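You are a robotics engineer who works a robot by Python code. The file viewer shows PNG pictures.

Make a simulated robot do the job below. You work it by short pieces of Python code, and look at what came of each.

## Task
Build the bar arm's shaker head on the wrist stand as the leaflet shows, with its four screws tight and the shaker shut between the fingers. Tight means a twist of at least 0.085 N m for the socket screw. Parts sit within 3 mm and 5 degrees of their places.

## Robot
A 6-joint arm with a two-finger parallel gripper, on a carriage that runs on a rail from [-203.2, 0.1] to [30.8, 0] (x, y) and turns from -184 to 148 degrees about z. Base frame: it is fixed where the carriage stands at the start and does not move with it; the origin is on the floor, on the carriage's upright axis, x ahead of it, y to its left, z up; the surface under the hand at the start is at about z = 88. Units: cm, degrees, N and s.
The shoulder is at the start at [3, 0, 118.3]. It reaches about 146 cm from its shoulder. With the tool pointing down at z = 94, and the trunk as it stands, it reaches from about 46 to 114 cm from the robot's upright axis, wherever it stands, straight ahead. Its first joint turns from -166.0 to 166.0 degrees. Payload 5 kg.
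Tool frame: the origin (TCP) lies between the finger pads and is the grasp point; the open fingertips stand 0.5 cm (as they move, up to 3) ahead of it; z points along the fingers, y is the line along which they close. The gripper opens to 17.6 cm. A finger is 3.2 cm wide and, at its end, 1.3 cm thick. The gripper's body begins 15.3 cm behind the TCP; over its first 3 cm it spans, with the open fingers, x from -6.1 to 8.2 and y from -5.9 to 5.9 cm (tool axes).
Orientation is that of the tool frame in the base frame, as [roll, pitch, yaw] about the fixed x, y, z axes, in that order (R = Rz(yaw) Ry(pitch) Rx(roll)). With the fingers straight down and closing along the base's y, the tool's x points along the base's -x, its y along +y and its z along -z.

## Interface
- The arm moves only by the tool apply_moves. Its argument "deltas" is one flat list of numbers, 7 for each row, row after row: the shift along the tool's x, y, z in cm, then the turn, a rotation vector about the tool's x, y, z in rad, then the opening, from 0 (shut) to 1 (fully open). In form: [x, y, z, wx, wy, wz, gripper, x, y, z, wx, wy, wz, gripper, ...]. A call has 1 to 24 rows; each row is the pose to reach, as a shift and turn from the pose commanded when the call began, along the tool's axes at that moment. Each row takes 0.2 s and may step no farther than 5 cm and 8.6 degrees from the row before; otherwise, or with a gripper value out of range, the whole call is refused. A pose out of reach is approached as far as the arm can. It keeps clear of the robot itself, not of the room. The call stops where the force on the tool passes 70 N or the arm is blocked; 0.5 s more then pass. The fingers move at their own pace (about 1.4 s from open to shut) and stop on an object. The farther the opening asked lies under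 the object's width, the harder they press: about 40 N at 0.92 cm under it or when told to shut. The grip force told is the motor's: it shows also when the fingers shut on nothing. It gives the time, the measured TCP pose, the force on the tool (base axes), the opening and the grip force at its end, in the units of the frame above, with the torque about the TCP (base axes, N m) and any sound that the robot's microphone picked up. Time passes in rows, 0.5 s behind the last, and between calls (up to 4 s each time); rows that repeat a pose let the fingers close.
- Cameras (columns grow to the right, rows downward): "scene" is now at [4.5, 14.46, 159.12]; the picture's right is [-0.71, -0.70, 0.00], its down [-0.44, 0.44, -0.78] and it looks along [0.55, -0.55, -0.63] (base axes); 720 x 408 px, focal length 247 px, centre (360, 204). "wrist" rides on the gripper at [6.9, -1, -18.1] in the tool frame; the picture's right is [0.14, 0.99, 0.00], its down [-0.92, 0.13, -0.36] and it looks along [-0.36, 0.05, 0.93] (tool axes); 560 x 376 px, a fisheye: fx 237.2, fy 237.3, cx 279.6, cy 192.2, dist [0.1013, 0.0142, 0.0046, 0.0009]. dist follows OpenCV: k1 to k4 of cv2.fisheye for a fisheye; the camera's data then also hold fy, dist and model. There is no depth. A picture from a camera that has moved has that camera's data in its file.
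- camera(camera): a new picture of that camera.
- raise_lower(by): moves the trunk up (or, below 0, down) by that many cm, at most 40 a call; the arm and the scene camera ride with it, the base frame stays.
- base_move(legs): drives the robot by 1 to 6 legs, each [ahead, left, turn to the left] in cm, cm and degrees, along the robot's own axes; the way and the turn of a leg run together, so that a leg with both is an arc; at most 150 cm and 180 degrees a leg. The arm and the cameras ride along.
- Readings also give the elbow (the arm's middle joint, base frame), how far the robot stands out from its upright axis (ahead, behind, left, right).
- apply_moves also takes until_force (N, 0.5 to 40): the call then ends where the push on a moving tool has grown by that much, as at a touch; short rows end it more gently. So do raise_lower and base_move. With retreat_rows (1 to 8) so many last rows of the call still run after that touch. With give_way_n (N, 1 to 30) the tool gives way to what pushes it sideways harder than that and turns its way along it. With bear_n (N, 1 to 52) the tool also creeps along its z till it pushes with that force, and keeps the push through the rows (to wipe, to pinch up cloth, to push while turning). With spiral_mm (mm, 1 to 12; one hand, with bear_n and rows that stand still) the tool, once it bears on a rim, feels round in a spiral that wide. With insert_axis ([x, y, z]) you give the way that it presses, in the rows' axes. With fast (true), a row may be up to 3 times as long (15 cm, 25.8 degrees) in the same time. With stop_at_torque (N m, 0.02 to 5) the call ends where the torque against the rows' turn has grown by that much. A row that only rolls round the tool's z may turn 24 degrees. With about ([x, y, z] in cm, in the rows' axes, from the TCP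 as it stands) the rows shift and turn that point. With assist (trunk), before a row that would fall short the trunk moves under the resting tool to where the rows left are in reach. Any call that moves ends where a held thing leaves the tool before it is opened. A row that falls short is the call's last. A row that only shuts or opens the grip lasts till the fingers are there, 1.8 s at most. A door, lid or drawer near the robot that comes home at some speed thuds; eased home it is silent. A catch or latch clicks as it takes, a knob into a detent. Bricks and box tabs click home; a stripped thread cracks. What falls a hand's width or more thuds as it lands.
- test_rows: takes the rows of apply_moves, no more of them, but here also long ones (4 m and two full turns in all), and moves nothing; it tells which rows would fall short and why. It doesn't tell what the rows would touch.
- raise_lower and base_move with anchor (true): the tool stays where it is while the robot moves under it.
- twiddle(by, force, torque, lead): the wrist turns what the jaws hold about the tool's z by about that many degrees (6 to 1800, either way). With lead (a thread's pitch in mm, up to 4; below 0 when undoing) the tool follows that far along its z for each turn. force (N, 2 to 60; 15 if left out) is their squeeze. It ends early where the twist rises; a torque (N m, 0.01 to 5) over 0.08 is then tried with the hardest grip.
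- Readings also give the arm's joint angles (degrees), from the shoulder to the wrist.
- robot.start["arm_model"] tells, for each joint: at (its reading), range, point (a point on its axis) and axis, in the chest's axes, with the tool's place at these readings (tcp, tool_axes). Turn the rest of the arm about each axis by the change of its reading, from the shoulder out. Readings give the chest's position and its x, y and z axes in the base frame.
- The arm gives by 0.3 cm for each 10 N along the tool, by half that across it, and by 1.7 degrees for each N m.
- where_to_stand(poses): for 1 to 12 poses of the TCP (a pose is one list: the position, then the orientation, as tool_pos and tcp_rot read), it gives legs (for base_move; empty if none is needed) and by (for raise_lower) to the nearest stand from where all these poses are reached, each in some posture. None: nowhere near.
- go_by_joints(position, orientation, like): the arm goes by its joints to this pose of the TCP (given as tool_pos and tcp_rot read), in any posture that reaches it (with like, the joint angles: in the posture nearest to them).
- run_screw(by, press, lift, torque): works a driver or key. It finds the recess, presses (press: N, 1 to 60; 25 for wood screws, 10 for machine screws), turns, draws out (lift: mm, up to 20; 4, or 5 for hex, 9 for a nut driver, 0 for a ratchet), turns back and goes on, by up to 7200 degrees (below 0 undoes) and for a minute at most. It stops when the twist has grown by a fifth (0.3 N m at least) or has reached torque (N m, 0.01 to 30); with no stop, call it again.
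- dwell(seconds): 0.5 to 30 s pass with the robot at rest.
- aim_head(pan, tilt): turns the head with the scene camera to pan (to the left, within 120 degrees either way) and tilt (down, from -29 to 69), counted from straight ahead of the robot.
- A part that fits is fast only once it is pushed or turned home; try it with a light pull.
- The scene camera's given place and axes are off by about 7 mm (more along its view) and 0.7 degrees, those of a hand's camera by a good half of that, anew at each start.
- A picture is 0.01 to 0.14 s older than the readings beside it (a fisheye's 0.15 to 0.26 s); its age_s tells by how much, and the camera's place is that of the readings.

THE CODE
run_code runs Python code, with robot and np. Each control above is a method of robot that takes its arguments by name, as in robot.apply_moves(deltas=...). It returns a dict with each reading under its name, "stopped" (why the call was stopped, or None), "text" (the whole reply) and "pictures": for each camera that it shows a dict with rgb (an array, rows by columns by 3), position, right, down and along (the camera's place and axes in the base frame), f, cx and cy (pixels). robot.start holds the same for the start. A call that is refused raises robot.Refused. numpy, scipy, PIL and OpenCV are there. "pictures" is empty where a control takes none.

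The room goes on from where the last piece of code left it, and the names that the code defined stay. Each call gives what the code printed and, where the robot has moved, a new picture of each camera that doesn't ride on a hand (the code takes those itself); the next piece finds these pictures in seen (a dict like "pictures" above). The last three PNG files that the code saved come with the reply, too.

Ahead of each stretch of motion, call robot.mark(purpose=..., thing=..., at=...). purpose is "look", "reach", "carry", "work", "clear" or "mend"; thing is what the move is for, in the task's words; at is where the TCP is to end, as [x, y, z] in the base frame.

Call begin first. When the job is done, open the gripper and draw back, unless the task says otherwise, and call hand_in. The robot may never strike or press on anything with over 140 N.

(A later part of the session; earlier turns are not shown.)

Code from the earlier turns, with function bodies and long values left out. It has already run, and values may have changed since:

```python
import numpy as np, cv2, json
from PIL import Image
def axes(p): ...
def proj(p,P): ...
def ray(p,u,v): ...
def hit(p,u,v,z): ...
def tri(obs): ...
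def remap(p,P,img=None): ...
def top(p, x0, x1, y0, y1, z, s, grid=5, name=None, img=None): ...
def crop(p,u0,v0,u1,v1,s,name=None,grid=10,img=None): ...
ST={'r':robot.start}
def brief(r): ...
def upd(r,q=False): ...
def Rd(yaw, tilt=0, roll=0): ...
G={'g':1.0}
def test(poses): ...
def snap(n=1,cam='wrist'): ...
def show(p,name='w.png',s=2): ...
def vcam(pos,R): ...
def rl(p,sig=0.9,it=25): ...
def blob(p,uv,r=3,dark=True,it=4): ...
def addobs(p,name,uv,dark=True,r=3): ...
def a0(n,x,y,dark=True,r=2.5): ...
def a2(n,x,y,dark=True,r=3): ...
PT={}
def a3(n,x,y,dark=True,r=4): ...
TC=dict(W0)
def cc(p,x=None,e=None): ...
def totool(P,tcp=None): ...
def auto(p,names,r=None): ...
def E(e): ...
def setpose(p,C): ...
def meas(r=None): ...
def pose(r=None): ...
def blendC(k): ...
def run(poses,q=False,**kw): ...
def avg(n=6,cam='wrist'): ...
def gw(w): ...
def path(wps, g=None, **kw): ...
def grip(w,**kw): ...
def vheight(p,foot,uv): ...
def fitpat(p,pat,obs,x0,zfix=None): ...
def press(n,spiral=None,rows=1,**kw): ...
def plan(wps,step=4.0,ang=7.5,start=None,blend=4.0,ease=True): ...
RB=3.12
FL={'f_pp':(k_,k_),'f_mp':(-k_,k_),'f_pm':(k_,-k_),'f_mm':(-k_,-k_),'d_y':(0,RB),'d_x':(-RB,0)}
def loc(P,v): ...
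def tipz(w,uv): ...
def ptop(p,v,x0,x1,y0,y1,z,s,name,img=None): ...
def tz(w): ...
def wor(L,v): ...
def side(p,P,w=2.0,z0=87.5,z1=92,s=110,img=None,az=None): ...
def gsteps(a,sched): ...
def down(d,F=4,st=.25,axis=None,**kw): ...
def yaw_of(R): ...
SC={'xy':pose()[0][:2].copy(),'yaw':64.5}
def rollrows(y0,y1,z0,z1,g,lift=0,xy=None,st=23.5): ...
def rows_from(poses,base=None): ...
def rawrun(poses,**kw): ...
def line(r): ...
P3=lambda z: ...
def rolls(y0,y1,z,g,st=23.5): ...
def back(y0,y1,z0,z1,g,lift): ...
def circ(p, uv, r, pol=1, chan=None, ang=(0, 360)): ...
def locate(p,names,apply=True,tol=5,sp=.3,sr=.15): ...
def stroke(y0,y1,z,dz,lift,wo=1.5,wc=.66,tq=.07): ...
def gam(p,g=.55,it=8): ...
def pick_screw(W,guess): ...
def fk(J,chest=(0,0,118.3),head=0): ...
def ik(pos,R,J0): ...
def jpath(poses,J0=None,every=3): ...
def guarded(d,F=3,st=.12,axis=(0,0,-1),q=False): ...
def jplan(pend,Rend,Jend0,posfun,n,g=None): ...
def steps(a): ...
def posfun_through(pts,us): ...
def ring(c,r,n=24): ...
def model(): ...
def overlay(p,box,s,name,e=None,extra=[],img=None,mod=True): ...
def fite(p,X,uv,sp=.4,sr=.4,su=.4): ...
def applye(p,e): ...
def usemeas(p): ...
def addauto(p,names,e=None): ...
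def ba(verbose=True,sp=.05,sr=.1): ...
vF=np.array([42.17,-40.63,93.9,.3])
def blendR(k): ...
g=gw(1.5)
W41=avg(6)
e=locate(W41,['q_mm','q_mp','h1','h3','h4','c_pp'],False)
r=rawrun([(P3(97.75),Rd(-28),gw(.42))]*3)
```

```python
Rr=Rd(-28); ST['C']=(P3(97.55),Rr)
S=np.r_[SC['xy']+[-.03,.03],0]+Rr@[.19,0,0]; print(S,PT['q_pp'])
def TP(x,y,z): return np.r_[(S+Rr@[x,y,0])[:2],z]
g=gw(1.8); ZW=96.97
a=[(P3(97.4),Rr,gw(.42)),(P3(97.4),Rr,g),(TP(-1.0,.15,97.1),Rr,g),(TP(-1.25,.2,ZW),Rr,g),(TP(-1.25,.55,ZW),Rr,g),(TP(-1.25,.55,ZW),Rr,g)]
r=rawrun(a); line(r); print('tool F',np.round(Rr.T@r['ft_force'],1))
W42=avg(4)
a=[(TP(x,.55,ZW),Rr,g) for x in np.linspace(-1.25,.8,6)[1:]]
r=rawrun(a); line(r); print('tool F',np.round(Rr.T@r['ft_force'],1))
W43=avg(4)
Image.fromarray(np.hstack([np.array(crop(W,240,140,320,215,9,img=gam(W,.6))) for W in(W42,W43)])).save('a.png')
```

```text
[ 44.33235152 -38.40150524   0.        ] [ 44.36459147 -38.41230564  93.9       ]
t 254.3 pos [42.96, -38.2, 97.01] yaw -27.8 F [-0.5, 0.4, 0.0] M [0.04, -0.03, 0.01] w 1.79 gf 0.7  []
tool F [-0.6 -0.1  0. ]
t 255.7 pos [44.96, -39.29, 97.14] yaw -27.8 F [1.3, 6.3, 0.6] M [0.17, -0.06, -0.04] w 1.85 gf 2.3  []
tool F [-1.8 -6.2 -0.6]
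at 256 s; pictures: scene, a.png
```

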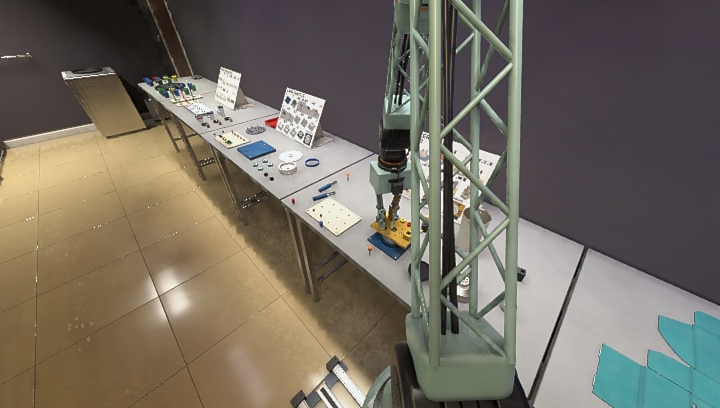

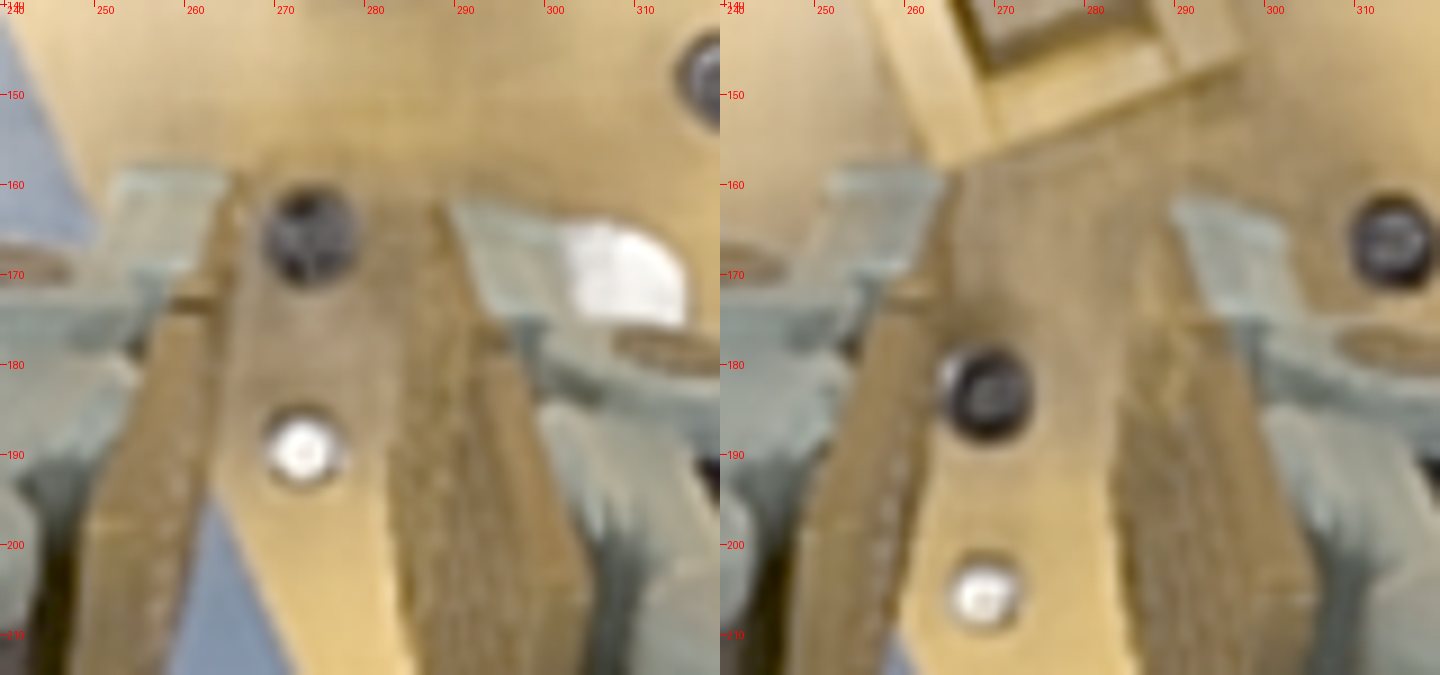

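```python
def rollpass(x0,x1,yc,yr,g,z):
    p_=Rr.T@(pose()[0]-S); xe=p_[0]
    a=[(TP(xe,yr,z),Rr,g),(TP((xe+x0)/2,yr,z),Rr,g),(TP(x0,yr,z),Rr,g),(TP(x0,yc,z),Rr,g)]
    d=x1-x0; a+=[(TP(x0+d*u,yc,z),Rr,g) for u in(.1,.35,.62,.87,1)]
    r=rawrun(a); F=Rr.T@r['ft_force']; print('t',r['time'],'tool F',np.round(F,1),'pos',np.round(Rr.T@(np.array(r['tool_pos'])-S),2),'w',r['width'],r['stopped'] or ''); return F
for i in range(4):
    F=rollpass(-1.25,.8,.62,.2,g,ZW)
    if abs(F[0])>5.5 or abs(F[1])>18: break
W44=avg(4); crop(W44,240,140,340,215,12,'a.png',img=gam(W44,.6))
```

```text
t 257.9 tool F [-2.8 -6.1 -0.1] pos [  0.75   0.5  -97.08] w 1.85 
t 260.2 tool F [-1.8 -7.7  1.2] pos [  0.78   0.56 -97.13] w 1.85 
t 262.5 tool F [-1.2 -6.7 -1.3] pos [  0.79   0.54 -97.1 ] w 1.84 
t 264.8 tool F [-2.3 -5.9 -0.5] pos [  0.78   0.54 -97.1 ] w 1.84
at 265 s; pictures: scene, a.png
```

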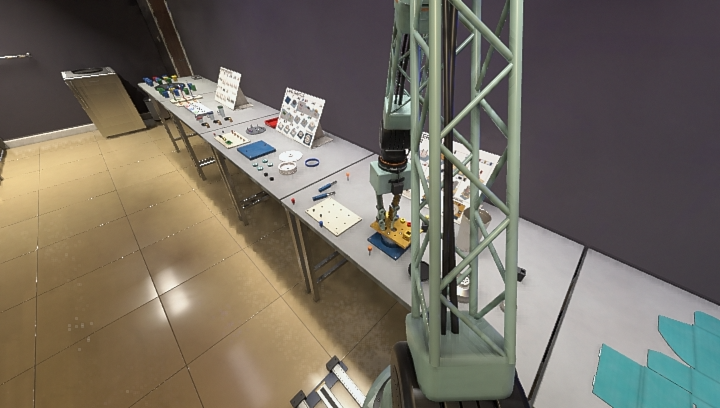

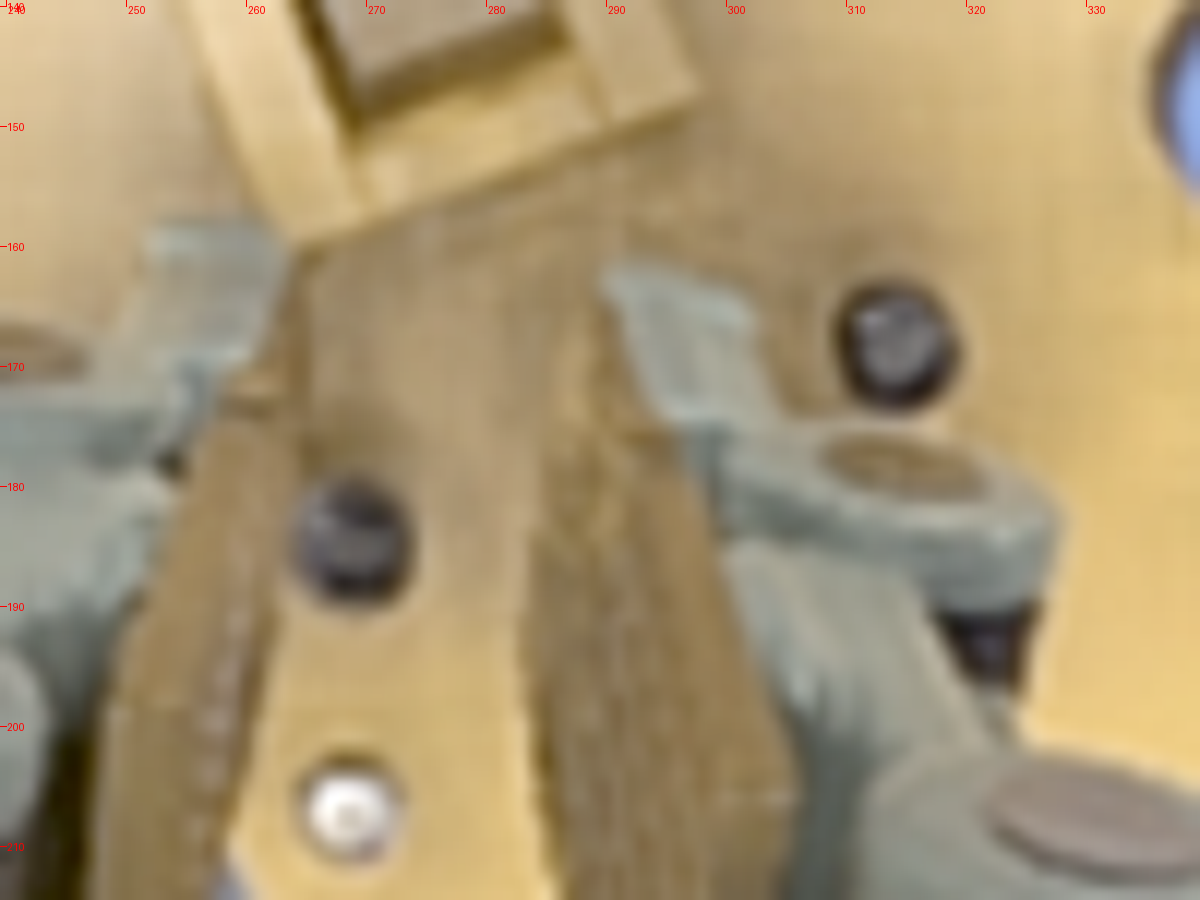

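```python
for W,hu,du,pu in[(W43,(269.2,183.4),(268.8,205.7),(314,166.5)),(W44,(268.9,184.7),(268.8,206.9),(314.2,168.2))]:
    h_,rh=circ(W,hu,5,1,0,(-100,110)); d_,rd=circ(W,du,4.2,0,2); p1,r1=circ(W,pu,5,1,0)
    q=cc(W); off=PT['q_pm']+[0,0,.3]-hit(q,*p1,94.2); q['position']=q['position']+off
    print(np.round(h_,2),round(rh,2),np.round(d_,2),np.round(p1,2),np.round(d_-h_,2),np.round(p1-h_,2),vheight(q,PT['q_pp'],h_))
```

```text
[268.91 183.55] 5.55 [268.67 205.67] [314.57 166.57] [-0.24 22.12] [ 45.67 -16.98] (np.float64(94.47), np.float64(0.3))
[269.18 185.02] 5.15 [268.57 207.03] [314.32 168.42] [-0.61 22.01] [ 45.14 -16.6 ] (np.float64(94.37), np.float64(0.1))
at 265 s; pictures: none, as the robot has not moved
```

```python
DY=wor((0,RB,.5),vF); HPM=PT['q_pm']+[0,0,.5]
for W,hu,du,pu in[(W41,(275,176.6),(274.3,198.3),(320.4,159.3)),(W42,(274,166.4),(273.3,189.4),None),(W43,(269.2,183.8),(268.7,205.9),(314.9,167.2)),(W44,(268.9,185.2),(268.6,207.1),(314.7,169.1))]:
    X=[DY]+([HPM] if pu else []); uv=[du]+([pu] if pu else [])
    e=fite(W,np.array(X),np.array(uv),np.array([.5,.5,.1]),.2); print('   ->',vheight(cc(W,None,e),PT['q_pp'],hu))
Image.fromarray(np.hstack([np.array(crop(W,255,v0,290,v0+50,13,img=gam(W,.6,12),grid=5)) for W,v0 in((W41,160),(W43,168),(W44,168))])).save('a.png')
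```

```text
e [ 0.06  0.02 -0.01  0.02  0.01  0.08] sd [0.05 0.04 0.09 0.2  0.2  0.21] res [ 0.3  0.2 -0.2 -0.2]
   -> (np.float64(94.89), np.float64(0.3))
e [ 0.19  0.24 -0.    0.   -0.   -0.  ] sd [0.05 0.04 0.1  0.2  0.2  0.2 ] res [-0. -0.]
   -> (np.float64(95.06), np.float64(0.1))
e [-0.12  0.17  0.04  0.03  0.02  0.07] sd [0.06 0.03 0.1  0.2  0.2  0.21] res [ 0.   0.6 -0.  -0.4]
   -> (np.float64(94.64), np.float64(0.0))
e [0.06 0.17 0.04 0.03 0.02 0.08] sd [0.08 0.04 0.1  0.2  0.2  0.21] res [ 0.   0.9 -0.  -0.6]
   -> (np.float64(94.57), np.float64(0.2))
at 265 s; pictures: a.png
```

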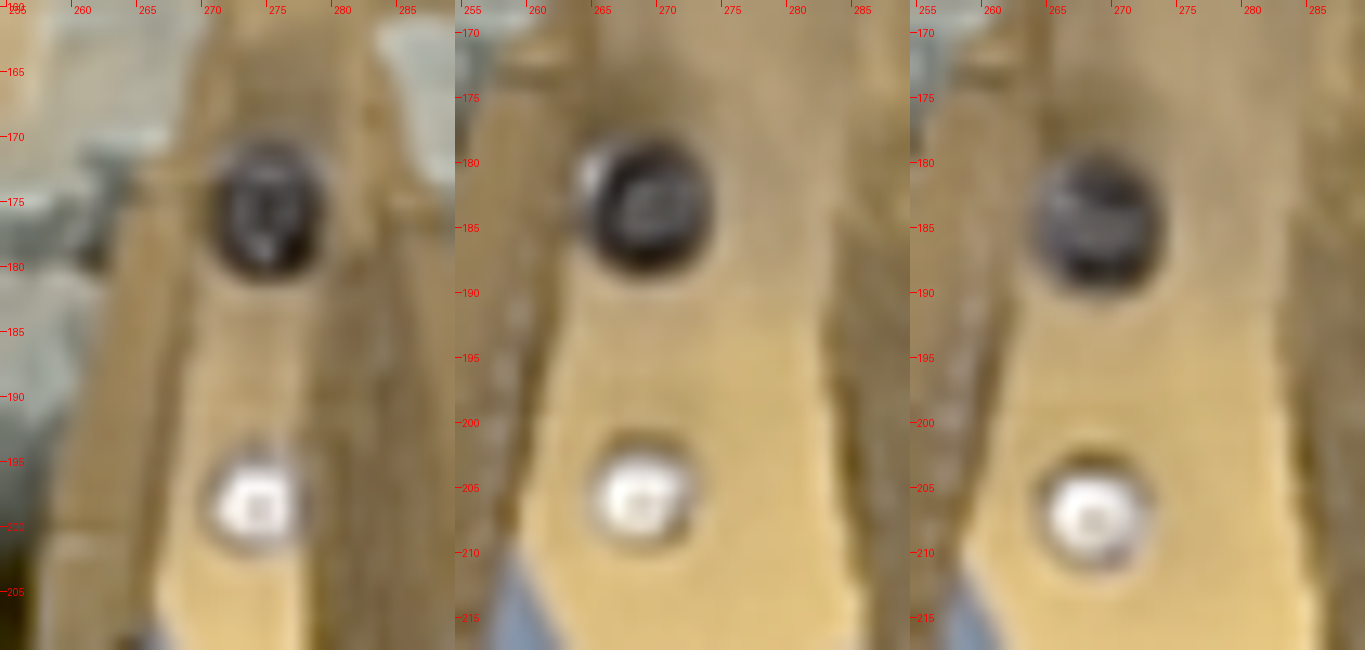

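```python
SC['xy']=S[:2].copy(); SC['yaw']=-28; SC['tot']=183
rawrun([(TP(.5,.1,97.15),Rr,g),(TP(0,0,97.35),Rr,g)]); SC['z']=97.35
for i in range(3):
    r=stroke(295,-28,97.36,.04,.3,wo=1.4,wc=.5,tq=.1)
    if r['stopped'] or np.linalg.norm(r['ft_force'])>10 or r['width']<.7: break
    SC['xy']=SC['xy']+np.array(r['ft_force'][:2])*.006
```

```text
tot 506 regrip F [-1.0, -1.1, 2.8] [44.46, -38.41, 97.65] | t 275.2 pos [44.52, -38.45, 97.51] yaw -28.1 F [0.3, 1.5, 3.1] M [0.0, 0.0, 0.01] w 0.35 gf 0.1  []
at 275 s; pictures: scene
```

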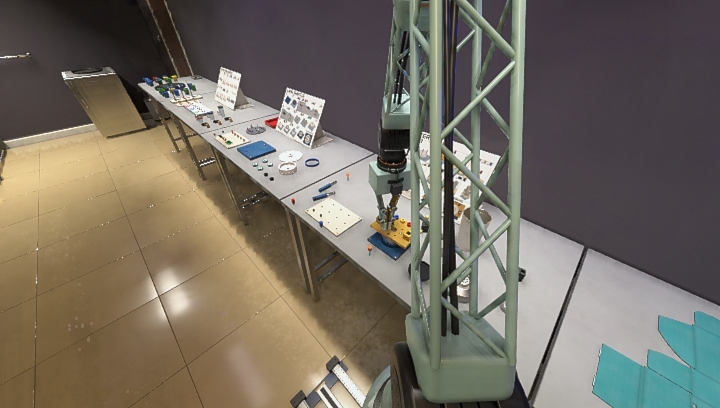

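```python
g=gw(1.35); SC['tot']=183
rawrun([(P3(97.6),Rd(-28),g),(P3(97.6),Rd(-28),g)]+rolls(-28,160,97.6,g)+[(P3(97.2),Rd(160),g),(P3(97.0),Rd(160),g),(P3(96.97),Rd(160),g)])
guarded(.7,2.2,.06)
W45=avg(6); e=locate(W45,['q_mm','q_mp','c_mp','c_pp'],False); overlay(W45,(215,110,345,230),10,'a.png',e,img=gam(W45,.7))
print(W45['tcp'][0]+e[:3])
```

```text
t 280.5 pos [44.42, -38.57, 96.81] yaw 160.3 F [0.0, 0.0, 0.0] M [-0.01, 0.0, -0.02] w 1.42 gf 0.1 stopped in row 7: the force on the tool changed by as much as was asked; the commanded pose now lies on the row's line, as far along as the tool got []
   C [ 44.33 -38.4   96.8 ]
locate ['q_mm', 'q_mp', 'c_mp', 'c_pp'] [ 0.14 -0.08 -0.02 -0.18 -0.01 -0.4 ] res [ 0.1 -0.2  0.5  0.1 -0.2 -0.2 -0.9  1.3]
[ 44.47648506 -38.48090545  96.78137514]
at 281 s; pictures: scene, a.png
```

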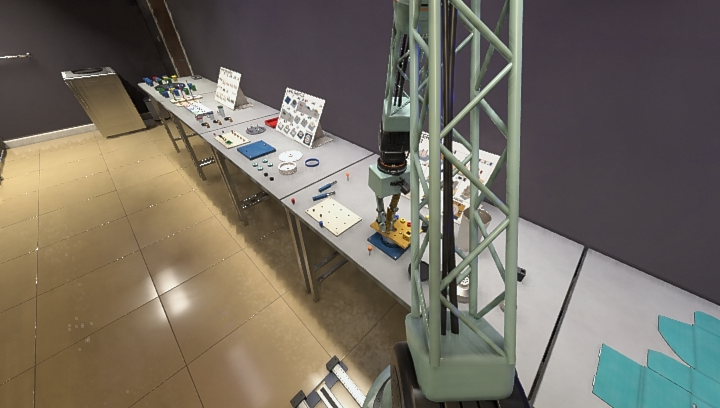

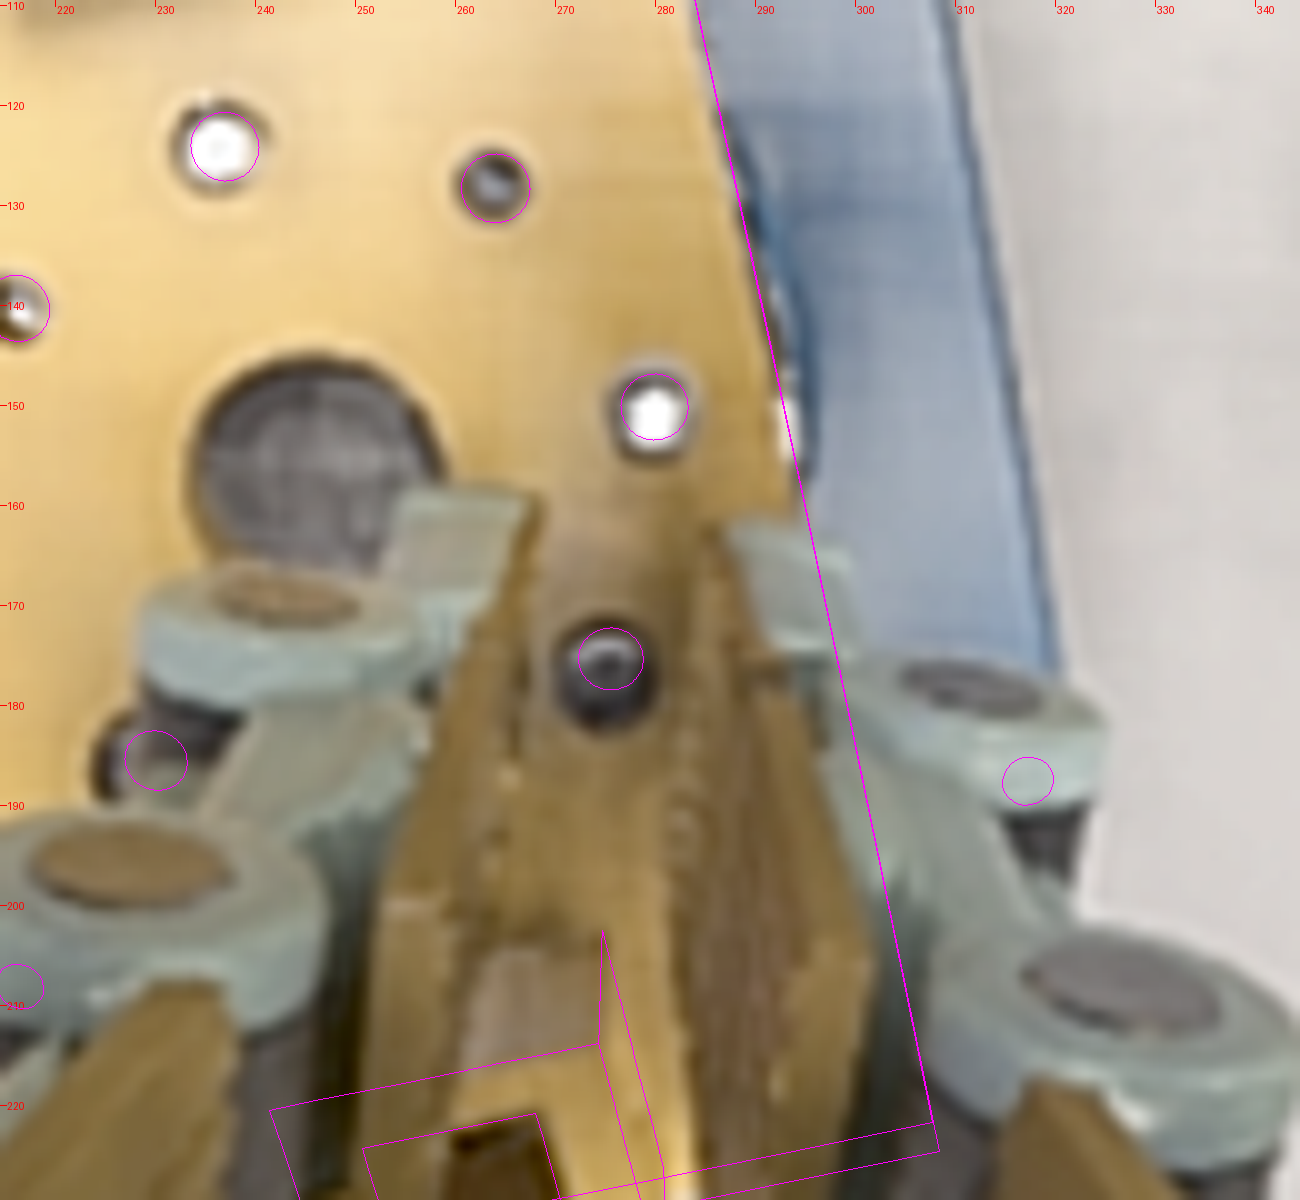

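```python
SC['xy']=SC['xy']+(Rd(160)@[.05,0,0])[:2]; ZW=96.93; SC['yaw']=160
def short(y0,y1,n=1,wo=1.35,wc=.5,tq=.1,z=None):
    z=z or ZW
    for i in range(n):
        p_,R_=pose(); a=[]
        if G['g']<gw(1.1): a.append((p_,R_,gw(wo)))
        y=SC['yaw']
        if np.linalg.norm(p_-P3(z))>1e-4: y+=5; a.append((P3(z),Rd(y),gw(wo)))
        a+=rolls(y,y0,z,gw(wo))+[(P3(z),Rd(y0),gw(wc))]
        r1=rawrun(a)
        r=rawrun(rolls(y0,y1,z,gw(wc)),stop_at_torque=tq); ye=y1
        if r['stopped']:
            ye=y0-(r['joint angles'][6]-r1['joint angles'][6]); ST['C']=(P3(z),Rd(ye))
        SC['yaw']=ye; SC['tot']+=y0-ye
        print(round(SC['tot']),'t',r['time'],'grip',r1['width'],r1['gripper_force'],r1['ft_force'],'| end',r['width'],r['gripper_force'],r['ft_force'],r['moment'][2],'STOP at %.0f'%ye if r['stopped'] else '')
        if r['stopped'] or r1['stopped'] or r['width']<.7 or np.linalg.norm(r['ft_force'])>12: break
    return r
r=short(185,130,4)
```

```text
238 t 282.8 grip 0.95 19.4 [0.3, 0.5, 0.3] | end 0.95 19.2 [1.7, -3.4, -0.6] -0.02 
293 t 286.0 grip 0.95 26.9 [0.4, 1.5, -1.0] | end 0.95 26.3 [-2.5, 2.7, 1.0] 0.0 
348 t 289.0 grip 1.03 14.7 [0.2, 1.4, -0.3] | end 0.89 13.1 [-0.2, 0.1, 0.9] 0.0 
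403 t 292.1 grip 0.96 15.7 [-0.2, -0.1, 0.7] | end 0.85 13.4 [-0.7, -0.5, 0.6] -0.02
at 292 s; pictures: scene
```

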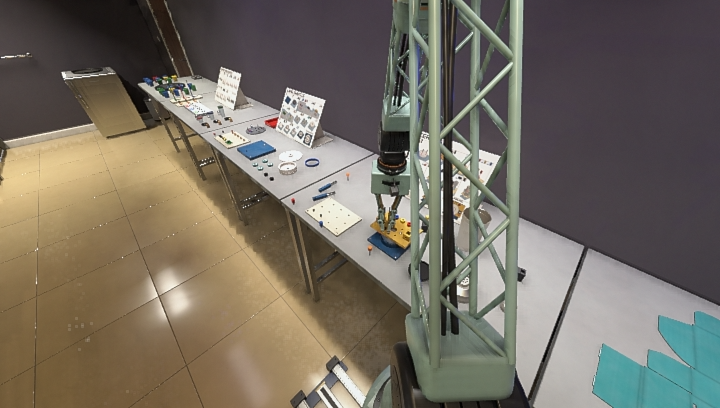

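```python
r=short(186,129,16)
```

```text
460 t 295.2 grip 0.96 16.3 [0.1, 2.7, -0.2] | end 0.87 15.5 [0.0, -0.4, 1.2] 0.01 
517 t 298.3 grip 0.86 15.2 [-0.4, 0.1, 0.6] | end 0.86 13.9 [-0.1, 0.2, 3.2] 0.01 
574 t 301.4 grip 0.86 15.0 [0.7, 1.3, 0.9] | end 0.86 14.6 [0.3, 0.0, 4.4] -0.03 
631 t 305.0 grip 0.86 15.8 [0.0, -0.4, 1.3] | end 0.86 14.5 [-0.3, -1.5, 1.5] 0.01 
688 t 308.2 grip 0.86 16.0 [-1.2, 1.6, -0.6] | end 0.86 15.0 [1.1, 1.7, 2.2] 0.0 
745 t 311.7 grip 0.86 14.8 [-0.6, 1.4, 0.4] | end 0.86 15.6 [-1.4, 2.2, 3.6] -0.03 
802 t 315.3 grip 0.86 15.3 [-0.1, 2.1, 0.1] | end 0.86 14.5 [-0.2, -0.4, -0.3] -0.02 
859 t 318.6 grip 0.86 15.5 [0.8, 2.8, 1.1] | end 0.86 15.3 [-0.8, -0.8, 0.1] 0.01 
916 t 321.7 grip 0.86 15.3 [-1.1, 1.7, 0.9] | end 0.86 15.1 [0.0, -1.2, -0.1] 0.0 
973 t 324.8 grip 0.86 15.8 [-0.1, 0.9, 0.9] | end 0.86 15.0 [-0.7, 0.8, 0.1] -0.04 
1030 t 327.9 grip 0.86 15.0 [-0.1, -0.8, -0.1] | end 0.86 14.5 [0.0, 1.4, -0.1] 0.03 
1087 t 331.4 grip 0.86 15.5 [-0.8, 0.1, -0.1] | end 0.88 15.3 [-1.9, -2.0, 0.7] 0.01 
1144 t 335.1 grip 0.88 15.2 [-0.3, 0.0, 0.5] | end 0.88 15.3 [-2.1, -1.9, 0.4] -0.02 
1201 t 338.6 grip 0.84 15.1 [-0.3, 2.9, 0.5] | end 0.9 15.1 [-0.4, -0.4, 0.4] -0.09 
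1258 t 342.2 grip 0.9 14.3 [0.0, 1.2, 0.3] | end 0.9 15.1 [-0.7, -3.8, 2.3] -0.08 
1315 t 346.1 grip 0.9 13.8 [-0.7, 0.4, 0.4] | end 0.9 14.3 [-0.7, -0.1, -0.2] -0.04
at 346 s; pictures: scene
```

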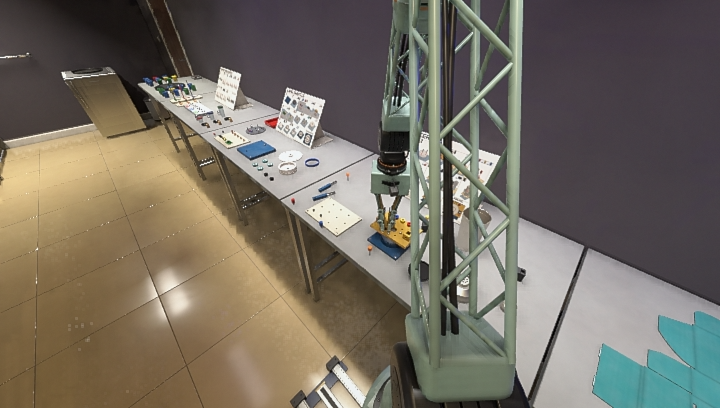

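```python
def tighten(y0,y1,tq=.14,wo=1.35):
    p_,R_=pose(); z=ZW
    r1=rawrun([(p_,R_,gw(wo))]+rolls(SC['yaw'],y0,z,gw(wo))+[(P3(z),Rd(y0),0)]); line(r1)
    r=rawrun(rolls(y0,y1,z,0,st=2.0),stop_at_torque=tq); line(r); ye=y1
    if r['stopped']: ye=y0-(r['joint angles'][6]-r1['joint angles'][6]); ST['C']=(P3(z),Rd(ye))
    SC['yaw']=ye; print('turned',round(y0-ye,1)); return r
r=tighten(184,138)
```

```text
t 348.1 pos [44.35, -38.43, 96.94] yaw -175.7 F [-0.4, -0.5, -0.3] M [0.03, 0.01, -0.02] w 0.84 gf 39.7  []
t 350.0 pos [44.35, -38.44, 96.94] yaw 178.0 F [0.1, 0.4, 1.0] M [0.01, -0.01, 0.07] w 0.84 gf 39.2 stopped in row 4: the torque grew by the amount asked; the commanded pose is now the measured one []
turned 6.5
at 350 s; pictures: scene
```

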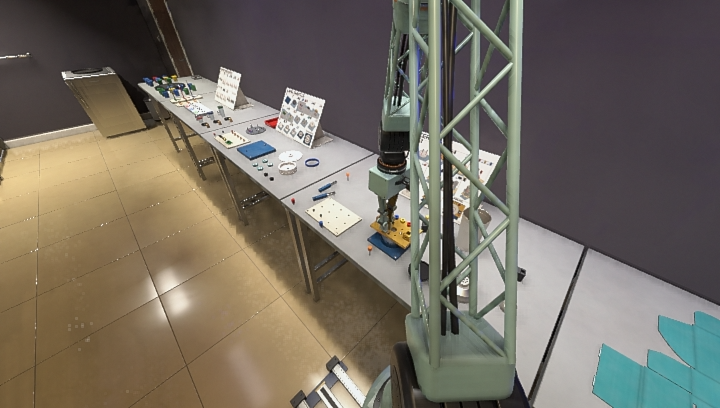

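```python
y=SC['yaw']; r=rawrun(rolls(y,y-14,ZW,0,st=1.5),stop_at_torque=.12); line(r)
```

```text
t 353.0 pos [44.35, -38.45, 96.94] yaw 170.3 F [0.6, 0.5, 0.3] M [0.01, -0.02, 0.01] w 0.87 gf 39.8 stopped in row 7: the torque grew by the amount asked; the commanded pose is now the measured one []
at 353 s; pictures: scene
```

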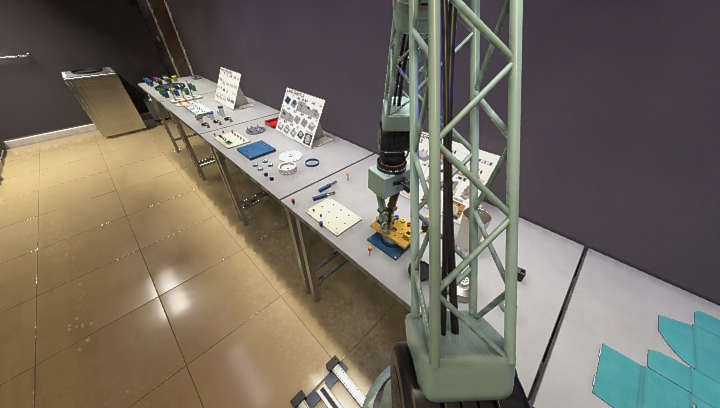

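```python
def clear(sn,yaw,dx,half,skip=()):
    # screw at tool x=dx; least gap between the finger footprints and dowels, blocks, sockets, heads
    s=np.array(FL[sn]); R=Rd(yaw)[:2,:2]; best=(9,'')
    def dist(P,r):
        q=(np.atleast_2d(P)-s)@R; q[:,0]+=dx
        ex=np.abs(q[:,0])-1.62; ay=np.abs(q[:,1]); ey=np.maximum(ay-(half+1.33),half-ay)
        return (np.where((ex>0)|(ey>0),np.hypot(np.maximum(ex,0),np.maximum(ey,0)),np.maximum(ex,ey))-r).min()
    O={'d_x':(FL['d_x'],.4),'d_y':(FL['d_y'],.4),'red':((-3,-5.52),.92),'yel':((0,-5.52),.92),'blue':((3,-5.52),.92)}
    for n in('f_pp','f_pm','f_mp','f_mm'):
        if n!=sn: O[n]=(FL[n],.48)
    t=np.linspace(-1,1,41)
    for sg in(-1,1): O['block%d'%sg]=(np.concatenate([np.c_[sg*6.2+1.35*t,np.full(41,b*1.5)] for b in(-1,1)]+[np.c_[np.full(41,sg*4.85),1.5*t]]),0)
    return min((dist(np.array(P),r),n) for n,(P,r) in O.items())
def windows(sn,dx,half,m=.06):
    ys=np.arange(-30,300); ok=np.array([clear(sn,y,dx,half)[0]>m for y in ys]); out=[]; i=0
    while i<len(ys):
        if ok[i]:
            j=i
            while j<len(ys) and ok[j]: j+=1
            if j-i>12: out.append((int(ys[i]),int(ys[j-1])))
            i=j
        else: i+=1
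    return out
for sn in('f_mp','f_mm'):
    for dx in(0,-.15,.15,-.3,.3,-.8,-1.0,-1.2,-1.3):
        print(sn,dx,'closed',windows(sn,dx,.45),'open',windows(sn,dx,.62))
```

```text
f_mp 0 closed [(39, 51), (219, 231)] open [(39, 51), (219, 231)]
f_mp -0.15 closed [] open []
f_mp 0.15 closed [] open []
f_mp -0.3 closed [(93, 109), (161, 177)] open []
f_mp 0.3 closed [(-19, -3), (273, 289)] open []
f_mp -0.8 closed [(93, 128)] open []
f_mp -1.0 closed [(93, 152)] open []
f_mp -1.2 closed [(93, 152)] open []
f_mp -1.3 closed [(93, 152)] open [(128, 142)]
f_mm 0 closed [(3, 42), (84, 141), (183, 222), (264, 299)] open [(84, 118), (264, 298)]
f_mm -0.15 closed [(3, 42), (92, 133), (183, 203), (257, 293)] open [(92, 126), (257, 292)]
f_mm 0.15 closed [(3, 23), (77, 113), (130, 148), (183, 222), (272, 299)] open [(77, 112), (136, 148), (272, 299)]
f_mm -0.3 closed [(3, 42), (105, 120), (183, 202), (251, 288)] open [(102, 115), (251, 288)]
f_mm 0.3 closed [(3, 22), (71, 108), (131, 154), (183, 222), (285, 299)] open [(71, 108), (136, 154), (282, 295)]
f_mm -0.8 closed [(3, 42)] open []
f_mm -1.0 closed [(-13, 42)] open []
f_mm -1.2 closed [(-12, 42)] open [(-8, 4)]
f_mm -1.3 closed [(-12, 42)] open [(-8, 7)]
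at 353 s; pictures: none, as the robot has not moved
```

```python
ST['C']=(meas()[0],Rd(170.3)); p_,R_=pose()
robot.mark(purpose='clear',thing='second screw',at=list(p_+[0,0,4]))
rawrun([(p_,R_,gw(1.35))])
robot.mark(purpose='reach',thing='third screw',at=[71.66,-29.13,92.1])
Ry=Rd(270)
run(gsteps(path([(p_+[0,0,4.5],R_),((67,-31,100.5),Rd(255)),((71.66,-28.8,94.6),Ry)],step=3.5),[(2,1.8)])); blendC(.6)
W46=avg(6); locate(W46,['h1','h2','h3','h4','h5'])
def pick_screw(W,guess):
    b=blob(W,guess,6.5); s=hit(cc(W),*b,89.6); print(b,s,pose()[0],meas()[0])
    R_=pose()[1]; R_=Rd(round(yaw_of(R_))); tp=np.array([s[0],s[1],92.08])
    run(path([(tp+[0,0,1.2],R_),(tp,R_)],step=2,blend=1),q=True)
    Wx=avg(3); b=blob(Wx,(275,177),7); o=hit(cc(TC),*b,2.5); print('in tool',b,o,meas()[0])
    if np.hypot(o[0],o[1])>.07: tp=tp+R_@[o[0],o[1],0]; run([(tp,R_,gw(1.35))],q=True)
    grip(.3); return tp,R_
tp,R_=pick_screw(W46,proj(cc(W46),[71.66,-29.13,89.6]))
W47=avg(3); crop(W47,235,145,320,215,10,'a.png',img=gam(W47,.7))
```

```text
t 357.7 pos [71.7, -28.74, 94.65] rot [-179.8, 0.0, -89.9] F [0.9, 0.4, -0.2] M [-0.02, 0.01, 0.0] w 1.79 gf 0.1 J [22.7, 40.0, 0.0, 107.2, 0.1, 32.6, -112.8] stop: None
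  > joints allow a turn about the tool's z of: [280.0, -60.0]
   M-C [0.04 0.06 0.05] [ 0.  -0.2  0.1]
locate ['h1', 'h2', 'h3', 'h4', 'h5'] [-0.05 -0.    0.06 -0.    0.07 -0.04] res [ 0.2  0.3 -0.1 -0.  -0.  -0.1 -0.3 -0.   0.1 -0. ]
[275.84151532 166.77401852] [ 71.62642543 -29.11256645  89.6       ] [ 71.63441472 -28.76813844  94.69339212] [ 71.7  -28.74  94.65]
in tool [277.39607311 177.01142448] [0.12468609 0.19726108 2.5       ] [ 71.85 -29.25  92.14]
t 360.3 pos [71.69, -29.36, 92.14] rot [-179.7, 0.0, -90.0] F [-0.3, -0.4, -0.1] M [-0.02, 0.01, -0.01] w 0.97 gf 39.3 J [23.2, 41.9, 0.0, 107.6, 0.3, 30.3, -113.3] stop: None
  > mean force: [0.04, -0.32, -0.04]
  > joints allow a turn about the tool's z of: [280.0, -60.0]
   M-C [ 0.26 -0.12  0.06] [ 0.  -0.3  0. ]
at 360 s; pictures: scene, a.png
```

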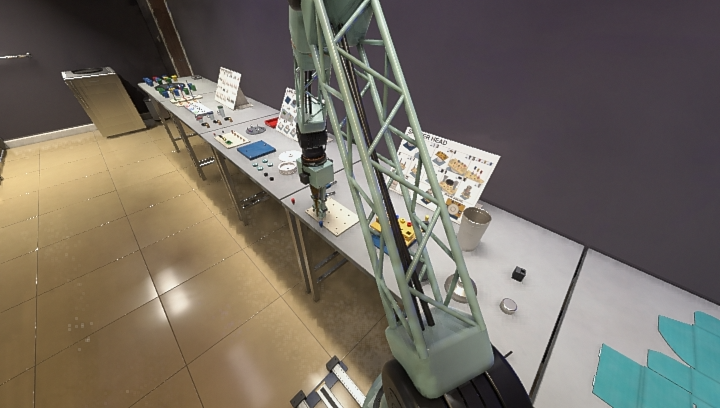

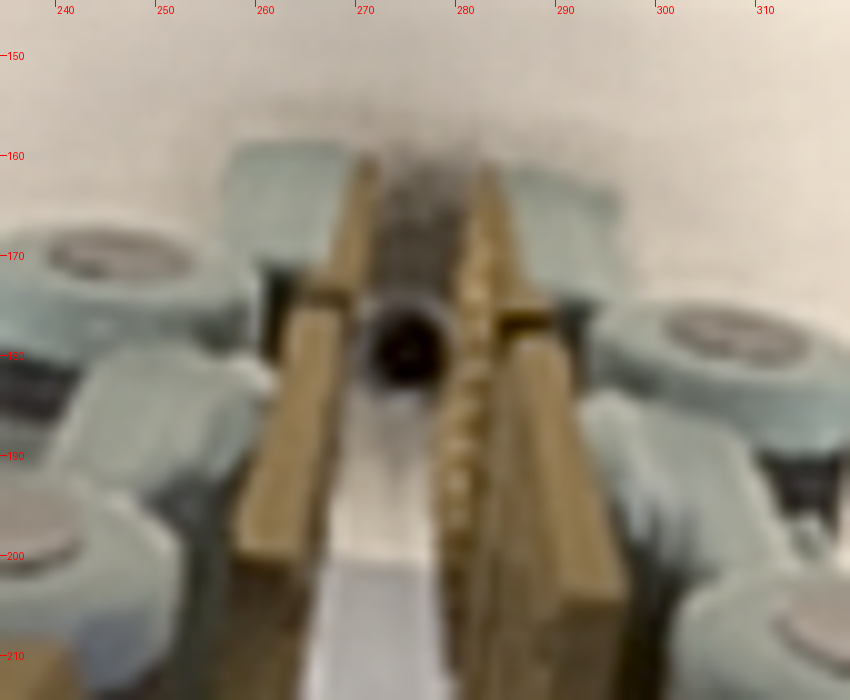

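```python
h=PT['q_mp']; robot.mark(purpose='carry',thing='third screw',at=[h[0],h[1],97.4])
R2=Rd(295); t2=np.array([h[0],h[1],98.9])+R2@[-1.7,0,0]
run(path([(tp+[0,0,10],R_),(t2+[1.5,.5,2.8],R2),(t2,R2)],step=3.5)); blendC(.3)
W48=avg(6); locate(W48,['q_mm','q_mp','h3','h4']); overlay(W48,(195,90,365,230),8,'a.png',img=gam(W48,.8))
```

```text
t 363.8 pos [39.35, -36.78, 98.94] rot [-179.9, -0.3, -64.7] F [-0.3, -0.4, 0.3] M [-0.02, -0.03, -0.01] w 0.97 gf 40.0 J [45.5, 25.3, 0.0, 135.6, 0.4, 18.7, -161.1] stop: None
  > joints allow a turn about the tool's z of: [330.0, -10.0]
   M-C [0.12 0.11 0.04] [-0.23 -0.22  0.3 ]
locate ['q_mm', 'q_mp', 'h3', 'h4'] [ 0.13  0.    0.03  0.02 -0.19  0.1 ] res [ 0.4  0.2 -0.2 -0.7  0.1  0.  -0.2  0. ]
at 364 s; pictures: scene, a.png
```

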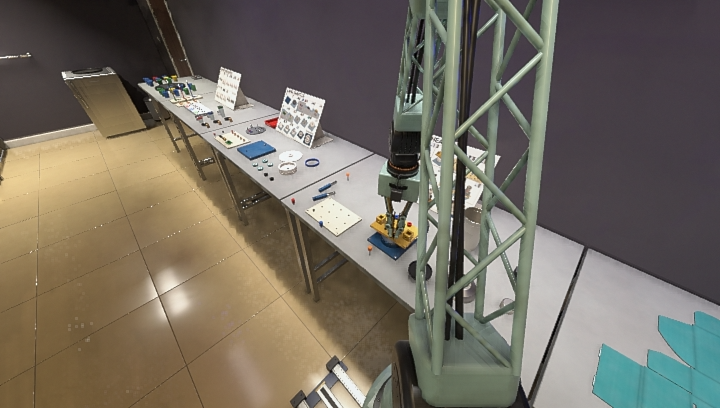

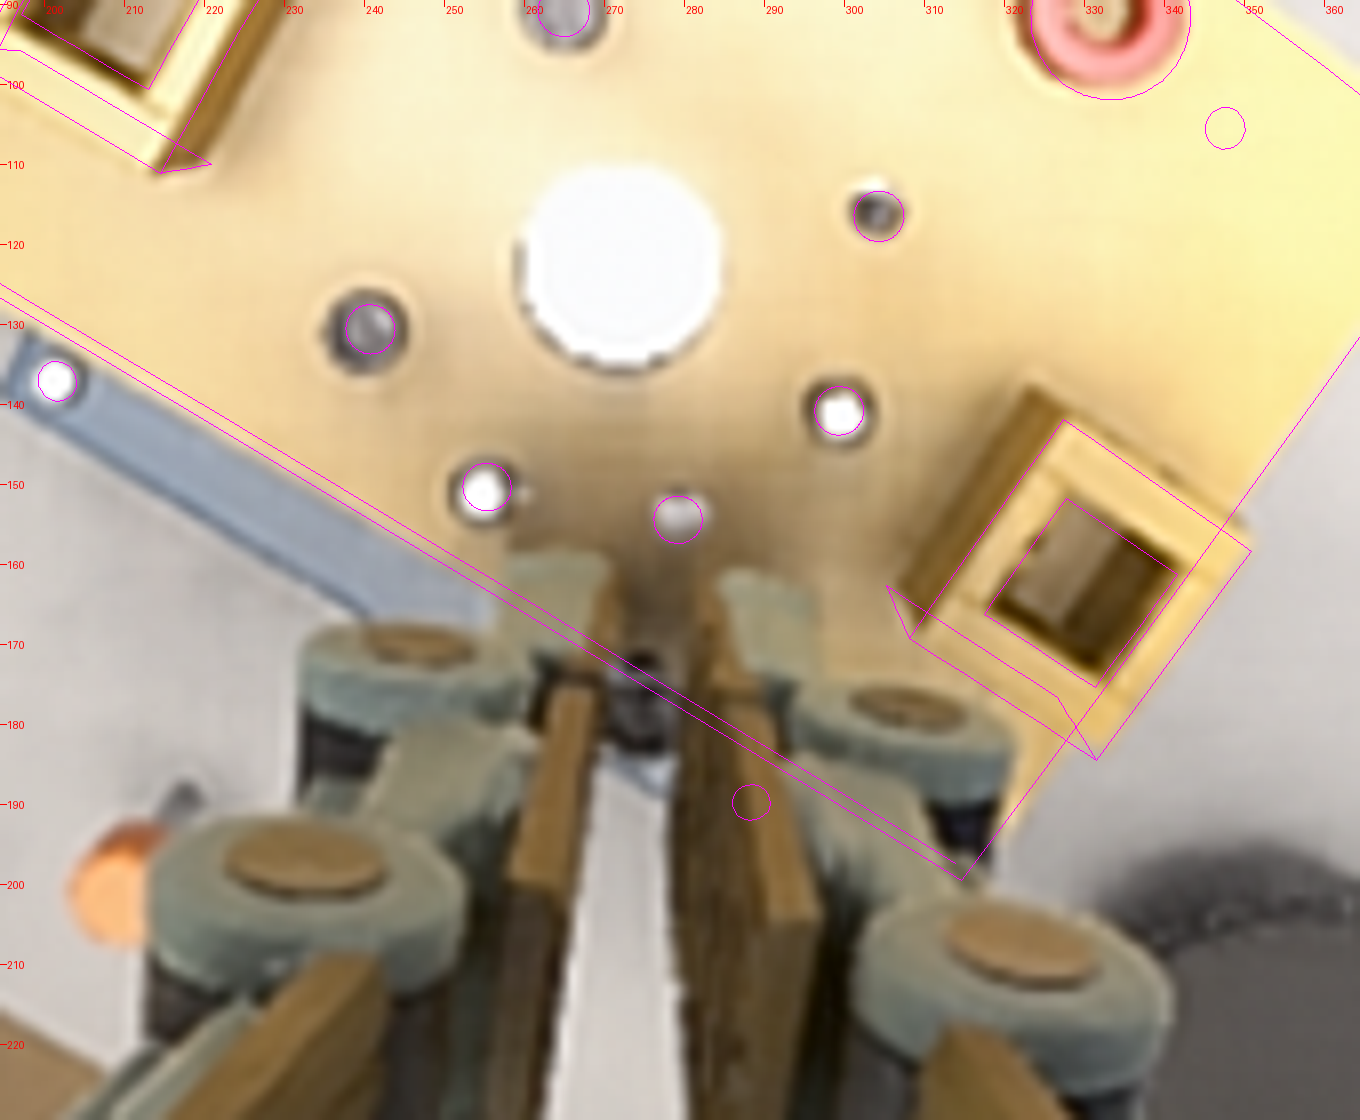

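```python
h=hit(cc(W48),279.4,153.7,93.9); ts=hit(cc(TC),274.9,173.4,4.0); print(h,ts)
SC['xy']=(h-R2@[ts[0],ts[1],0])[:2]
run(path([(P3(98.2),R2)],step=1.5),q=True)
r=guarded(.82,3,.12)
W49=avg(4); crop(W49,235,145,320,215,10,'a.png',img=gam(W49,.7))
```

```text
[ 39.98967019 -38.50901168  93.9       ] [-0.02527906 -0.02464666  4.        ]
t 367.3 pos [39.95, -38.6, 97.26] yaw -65.1 F [0.0, 0.6, 0.2] M [-0.01, 0.01, 0.01] w 0.97 gf 39.3 stopped in row 7: the force on the tool changed by as much as was asked; the commanded pose now lies on the row's line, as far along as the tool got []
   C [ 39.98 -38.54  97.39]
at 367 s; pictures: scene, a.png
```

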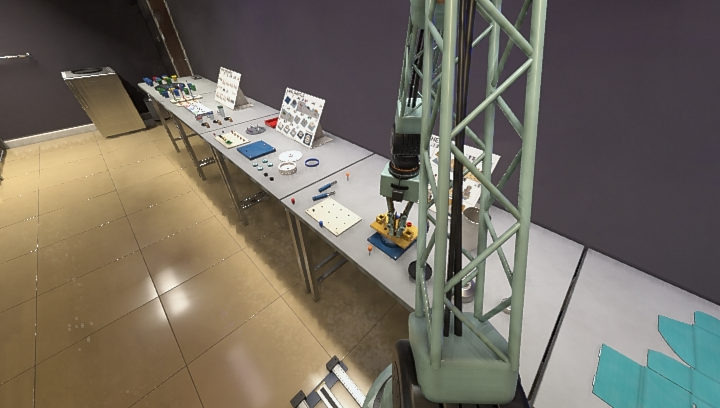

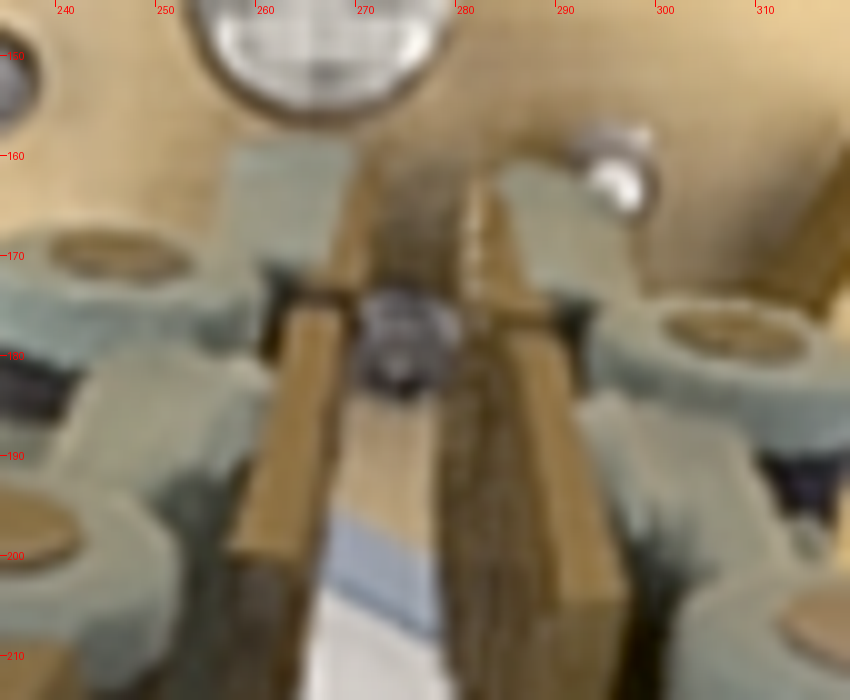

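```python
ZD=pose()[0][2]; SC['xy']=pose()[0][:2]; robot.mark(purpose='work',thing='third screw',at=list(P3(96.9)))
z=ZD+.16
line(rawrun([(P3(ZD+.06),R2,gw(1.3)),(P3(ZD+.06),R2,gw(1.3)),(P3(z),R2,gw(1.3)),(P3(z),R2,gw(.45))]))
r=rawrun([(P3(z),R2,gw(.45))]*2+rolls(295,-28,z,gw(.45),st=21),bear_n=4,stop_at_torque=.12); line(r)
```

```text
t 368.9 pos [40.03, -38.45, 97.39] yaw -65.4 F [4.4, 2.7, 0.5] M [0.06, -0.13, -0.04] w 0.89 gf 15.5  []
t 375.0 pos [39.83, -38.45, 97.26] yaw -28.0 F [1.9, 6.3, 4.7] M [0.27, -0.1, -0.01] w 0.89 gf 14.3  []
at 375 s; pictures: scene
```

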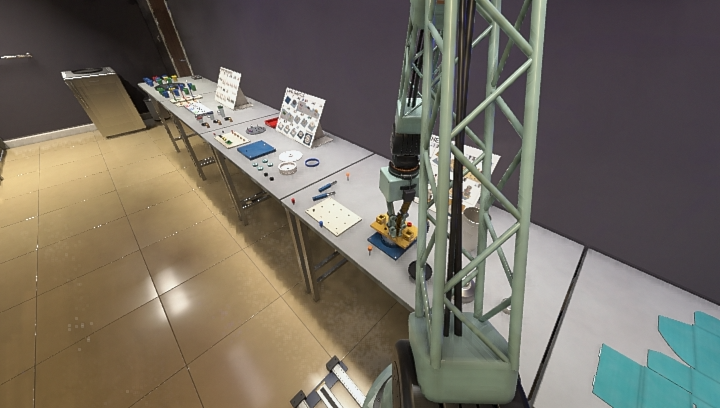

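```python
Rr=Rd(-28); ST['C']=(P3(97.26-.14),Rr); SC['xy']=SC['xy']+[.05,.08]
r=rawrun([(P3(97.3),Rr,gw(.45))]+[(P3(97.45),Rr,gw(.45))]*3); line(r)
```

```text
t 375.9 pos [39.83, -38.43, 97.26] yaw -28.2 F [1.5, 4.4, 0.3] M [0.11, -0.04, 0.02] w 0.83 gf 14.5  ['mean force: [1.44, 4.61, -0.15]']
at 376 s; pictures: scene
```

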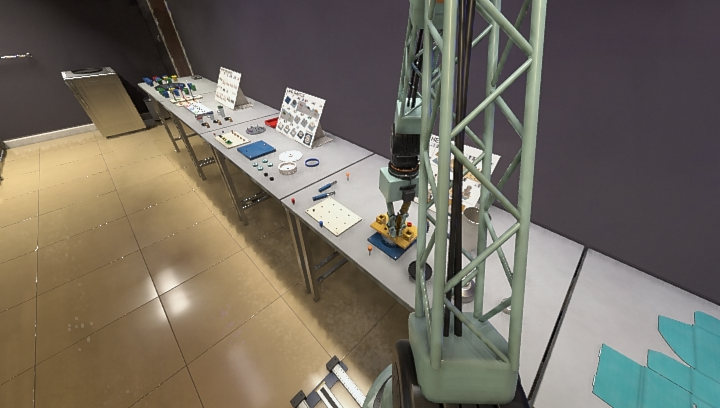

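```python
SC['xy']=SC['xy']+[.02,.06]
r=rawrun([(P3(97.58),Rr,gw(.45))]*3); line(r)
```

```text
t 376.6 pos [39.83, -38.43, 97.27] yaw -28.2 F [-0.9, 1.6, 0.5] M [0.05, 0.01, 0.04] w 0.83 gf 14.2  ['mean force: [-0.67, 2.25, -0.14]']
at 377 s; pictures: scene
```

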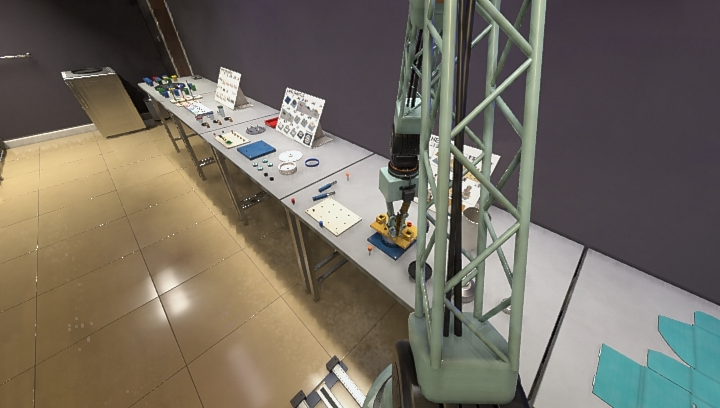

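```python
r=rawrun([(P3(97.76),Rr,gw(.45))]*3); line(r)
```

```text
t 377.3 pos [39.93, -38.48, 97.49] yaw -28.1 F [-1.5, 2.1, -0.3] M [0.06, 0.0, 0.02] w 0.83 gf 15.2  ['mean force: [-1.51, 2.3, -1.37]']
at 377 s; pictures: scene
```

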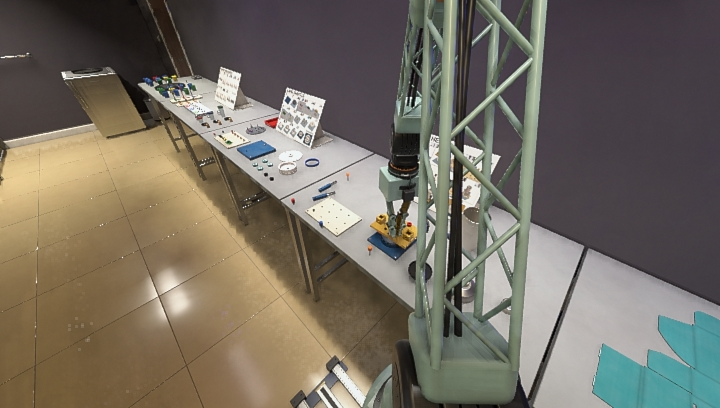

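```python
Wa=avg(4); SC['xy']=SC['xy']+[-.02,.03]
r=rawrun([(P3(97.94),Rr,gw(.45))]*3); line(r)
Wb=avg(4)
Image.fromarray(np.hstack([np.array(crop(W,240,140,320,215,9,img=gam(W,.6))) for W in(Wa,Wb)])).save('a.png')
```

```text
t 378.3 pos [40.05, -38.46, 98.01] yaw -28.0 F [-0.2, 0.6, -0.1] M [-0.02, -0.04, -0.04] w 0.47 gf 0.0 stopped in row 3: the held thing left the tool; the commanded pose is now the measured one ['mean force: [0.56, -0.31, 0.4]']
at 378 s; pictures: scene, a.png
```

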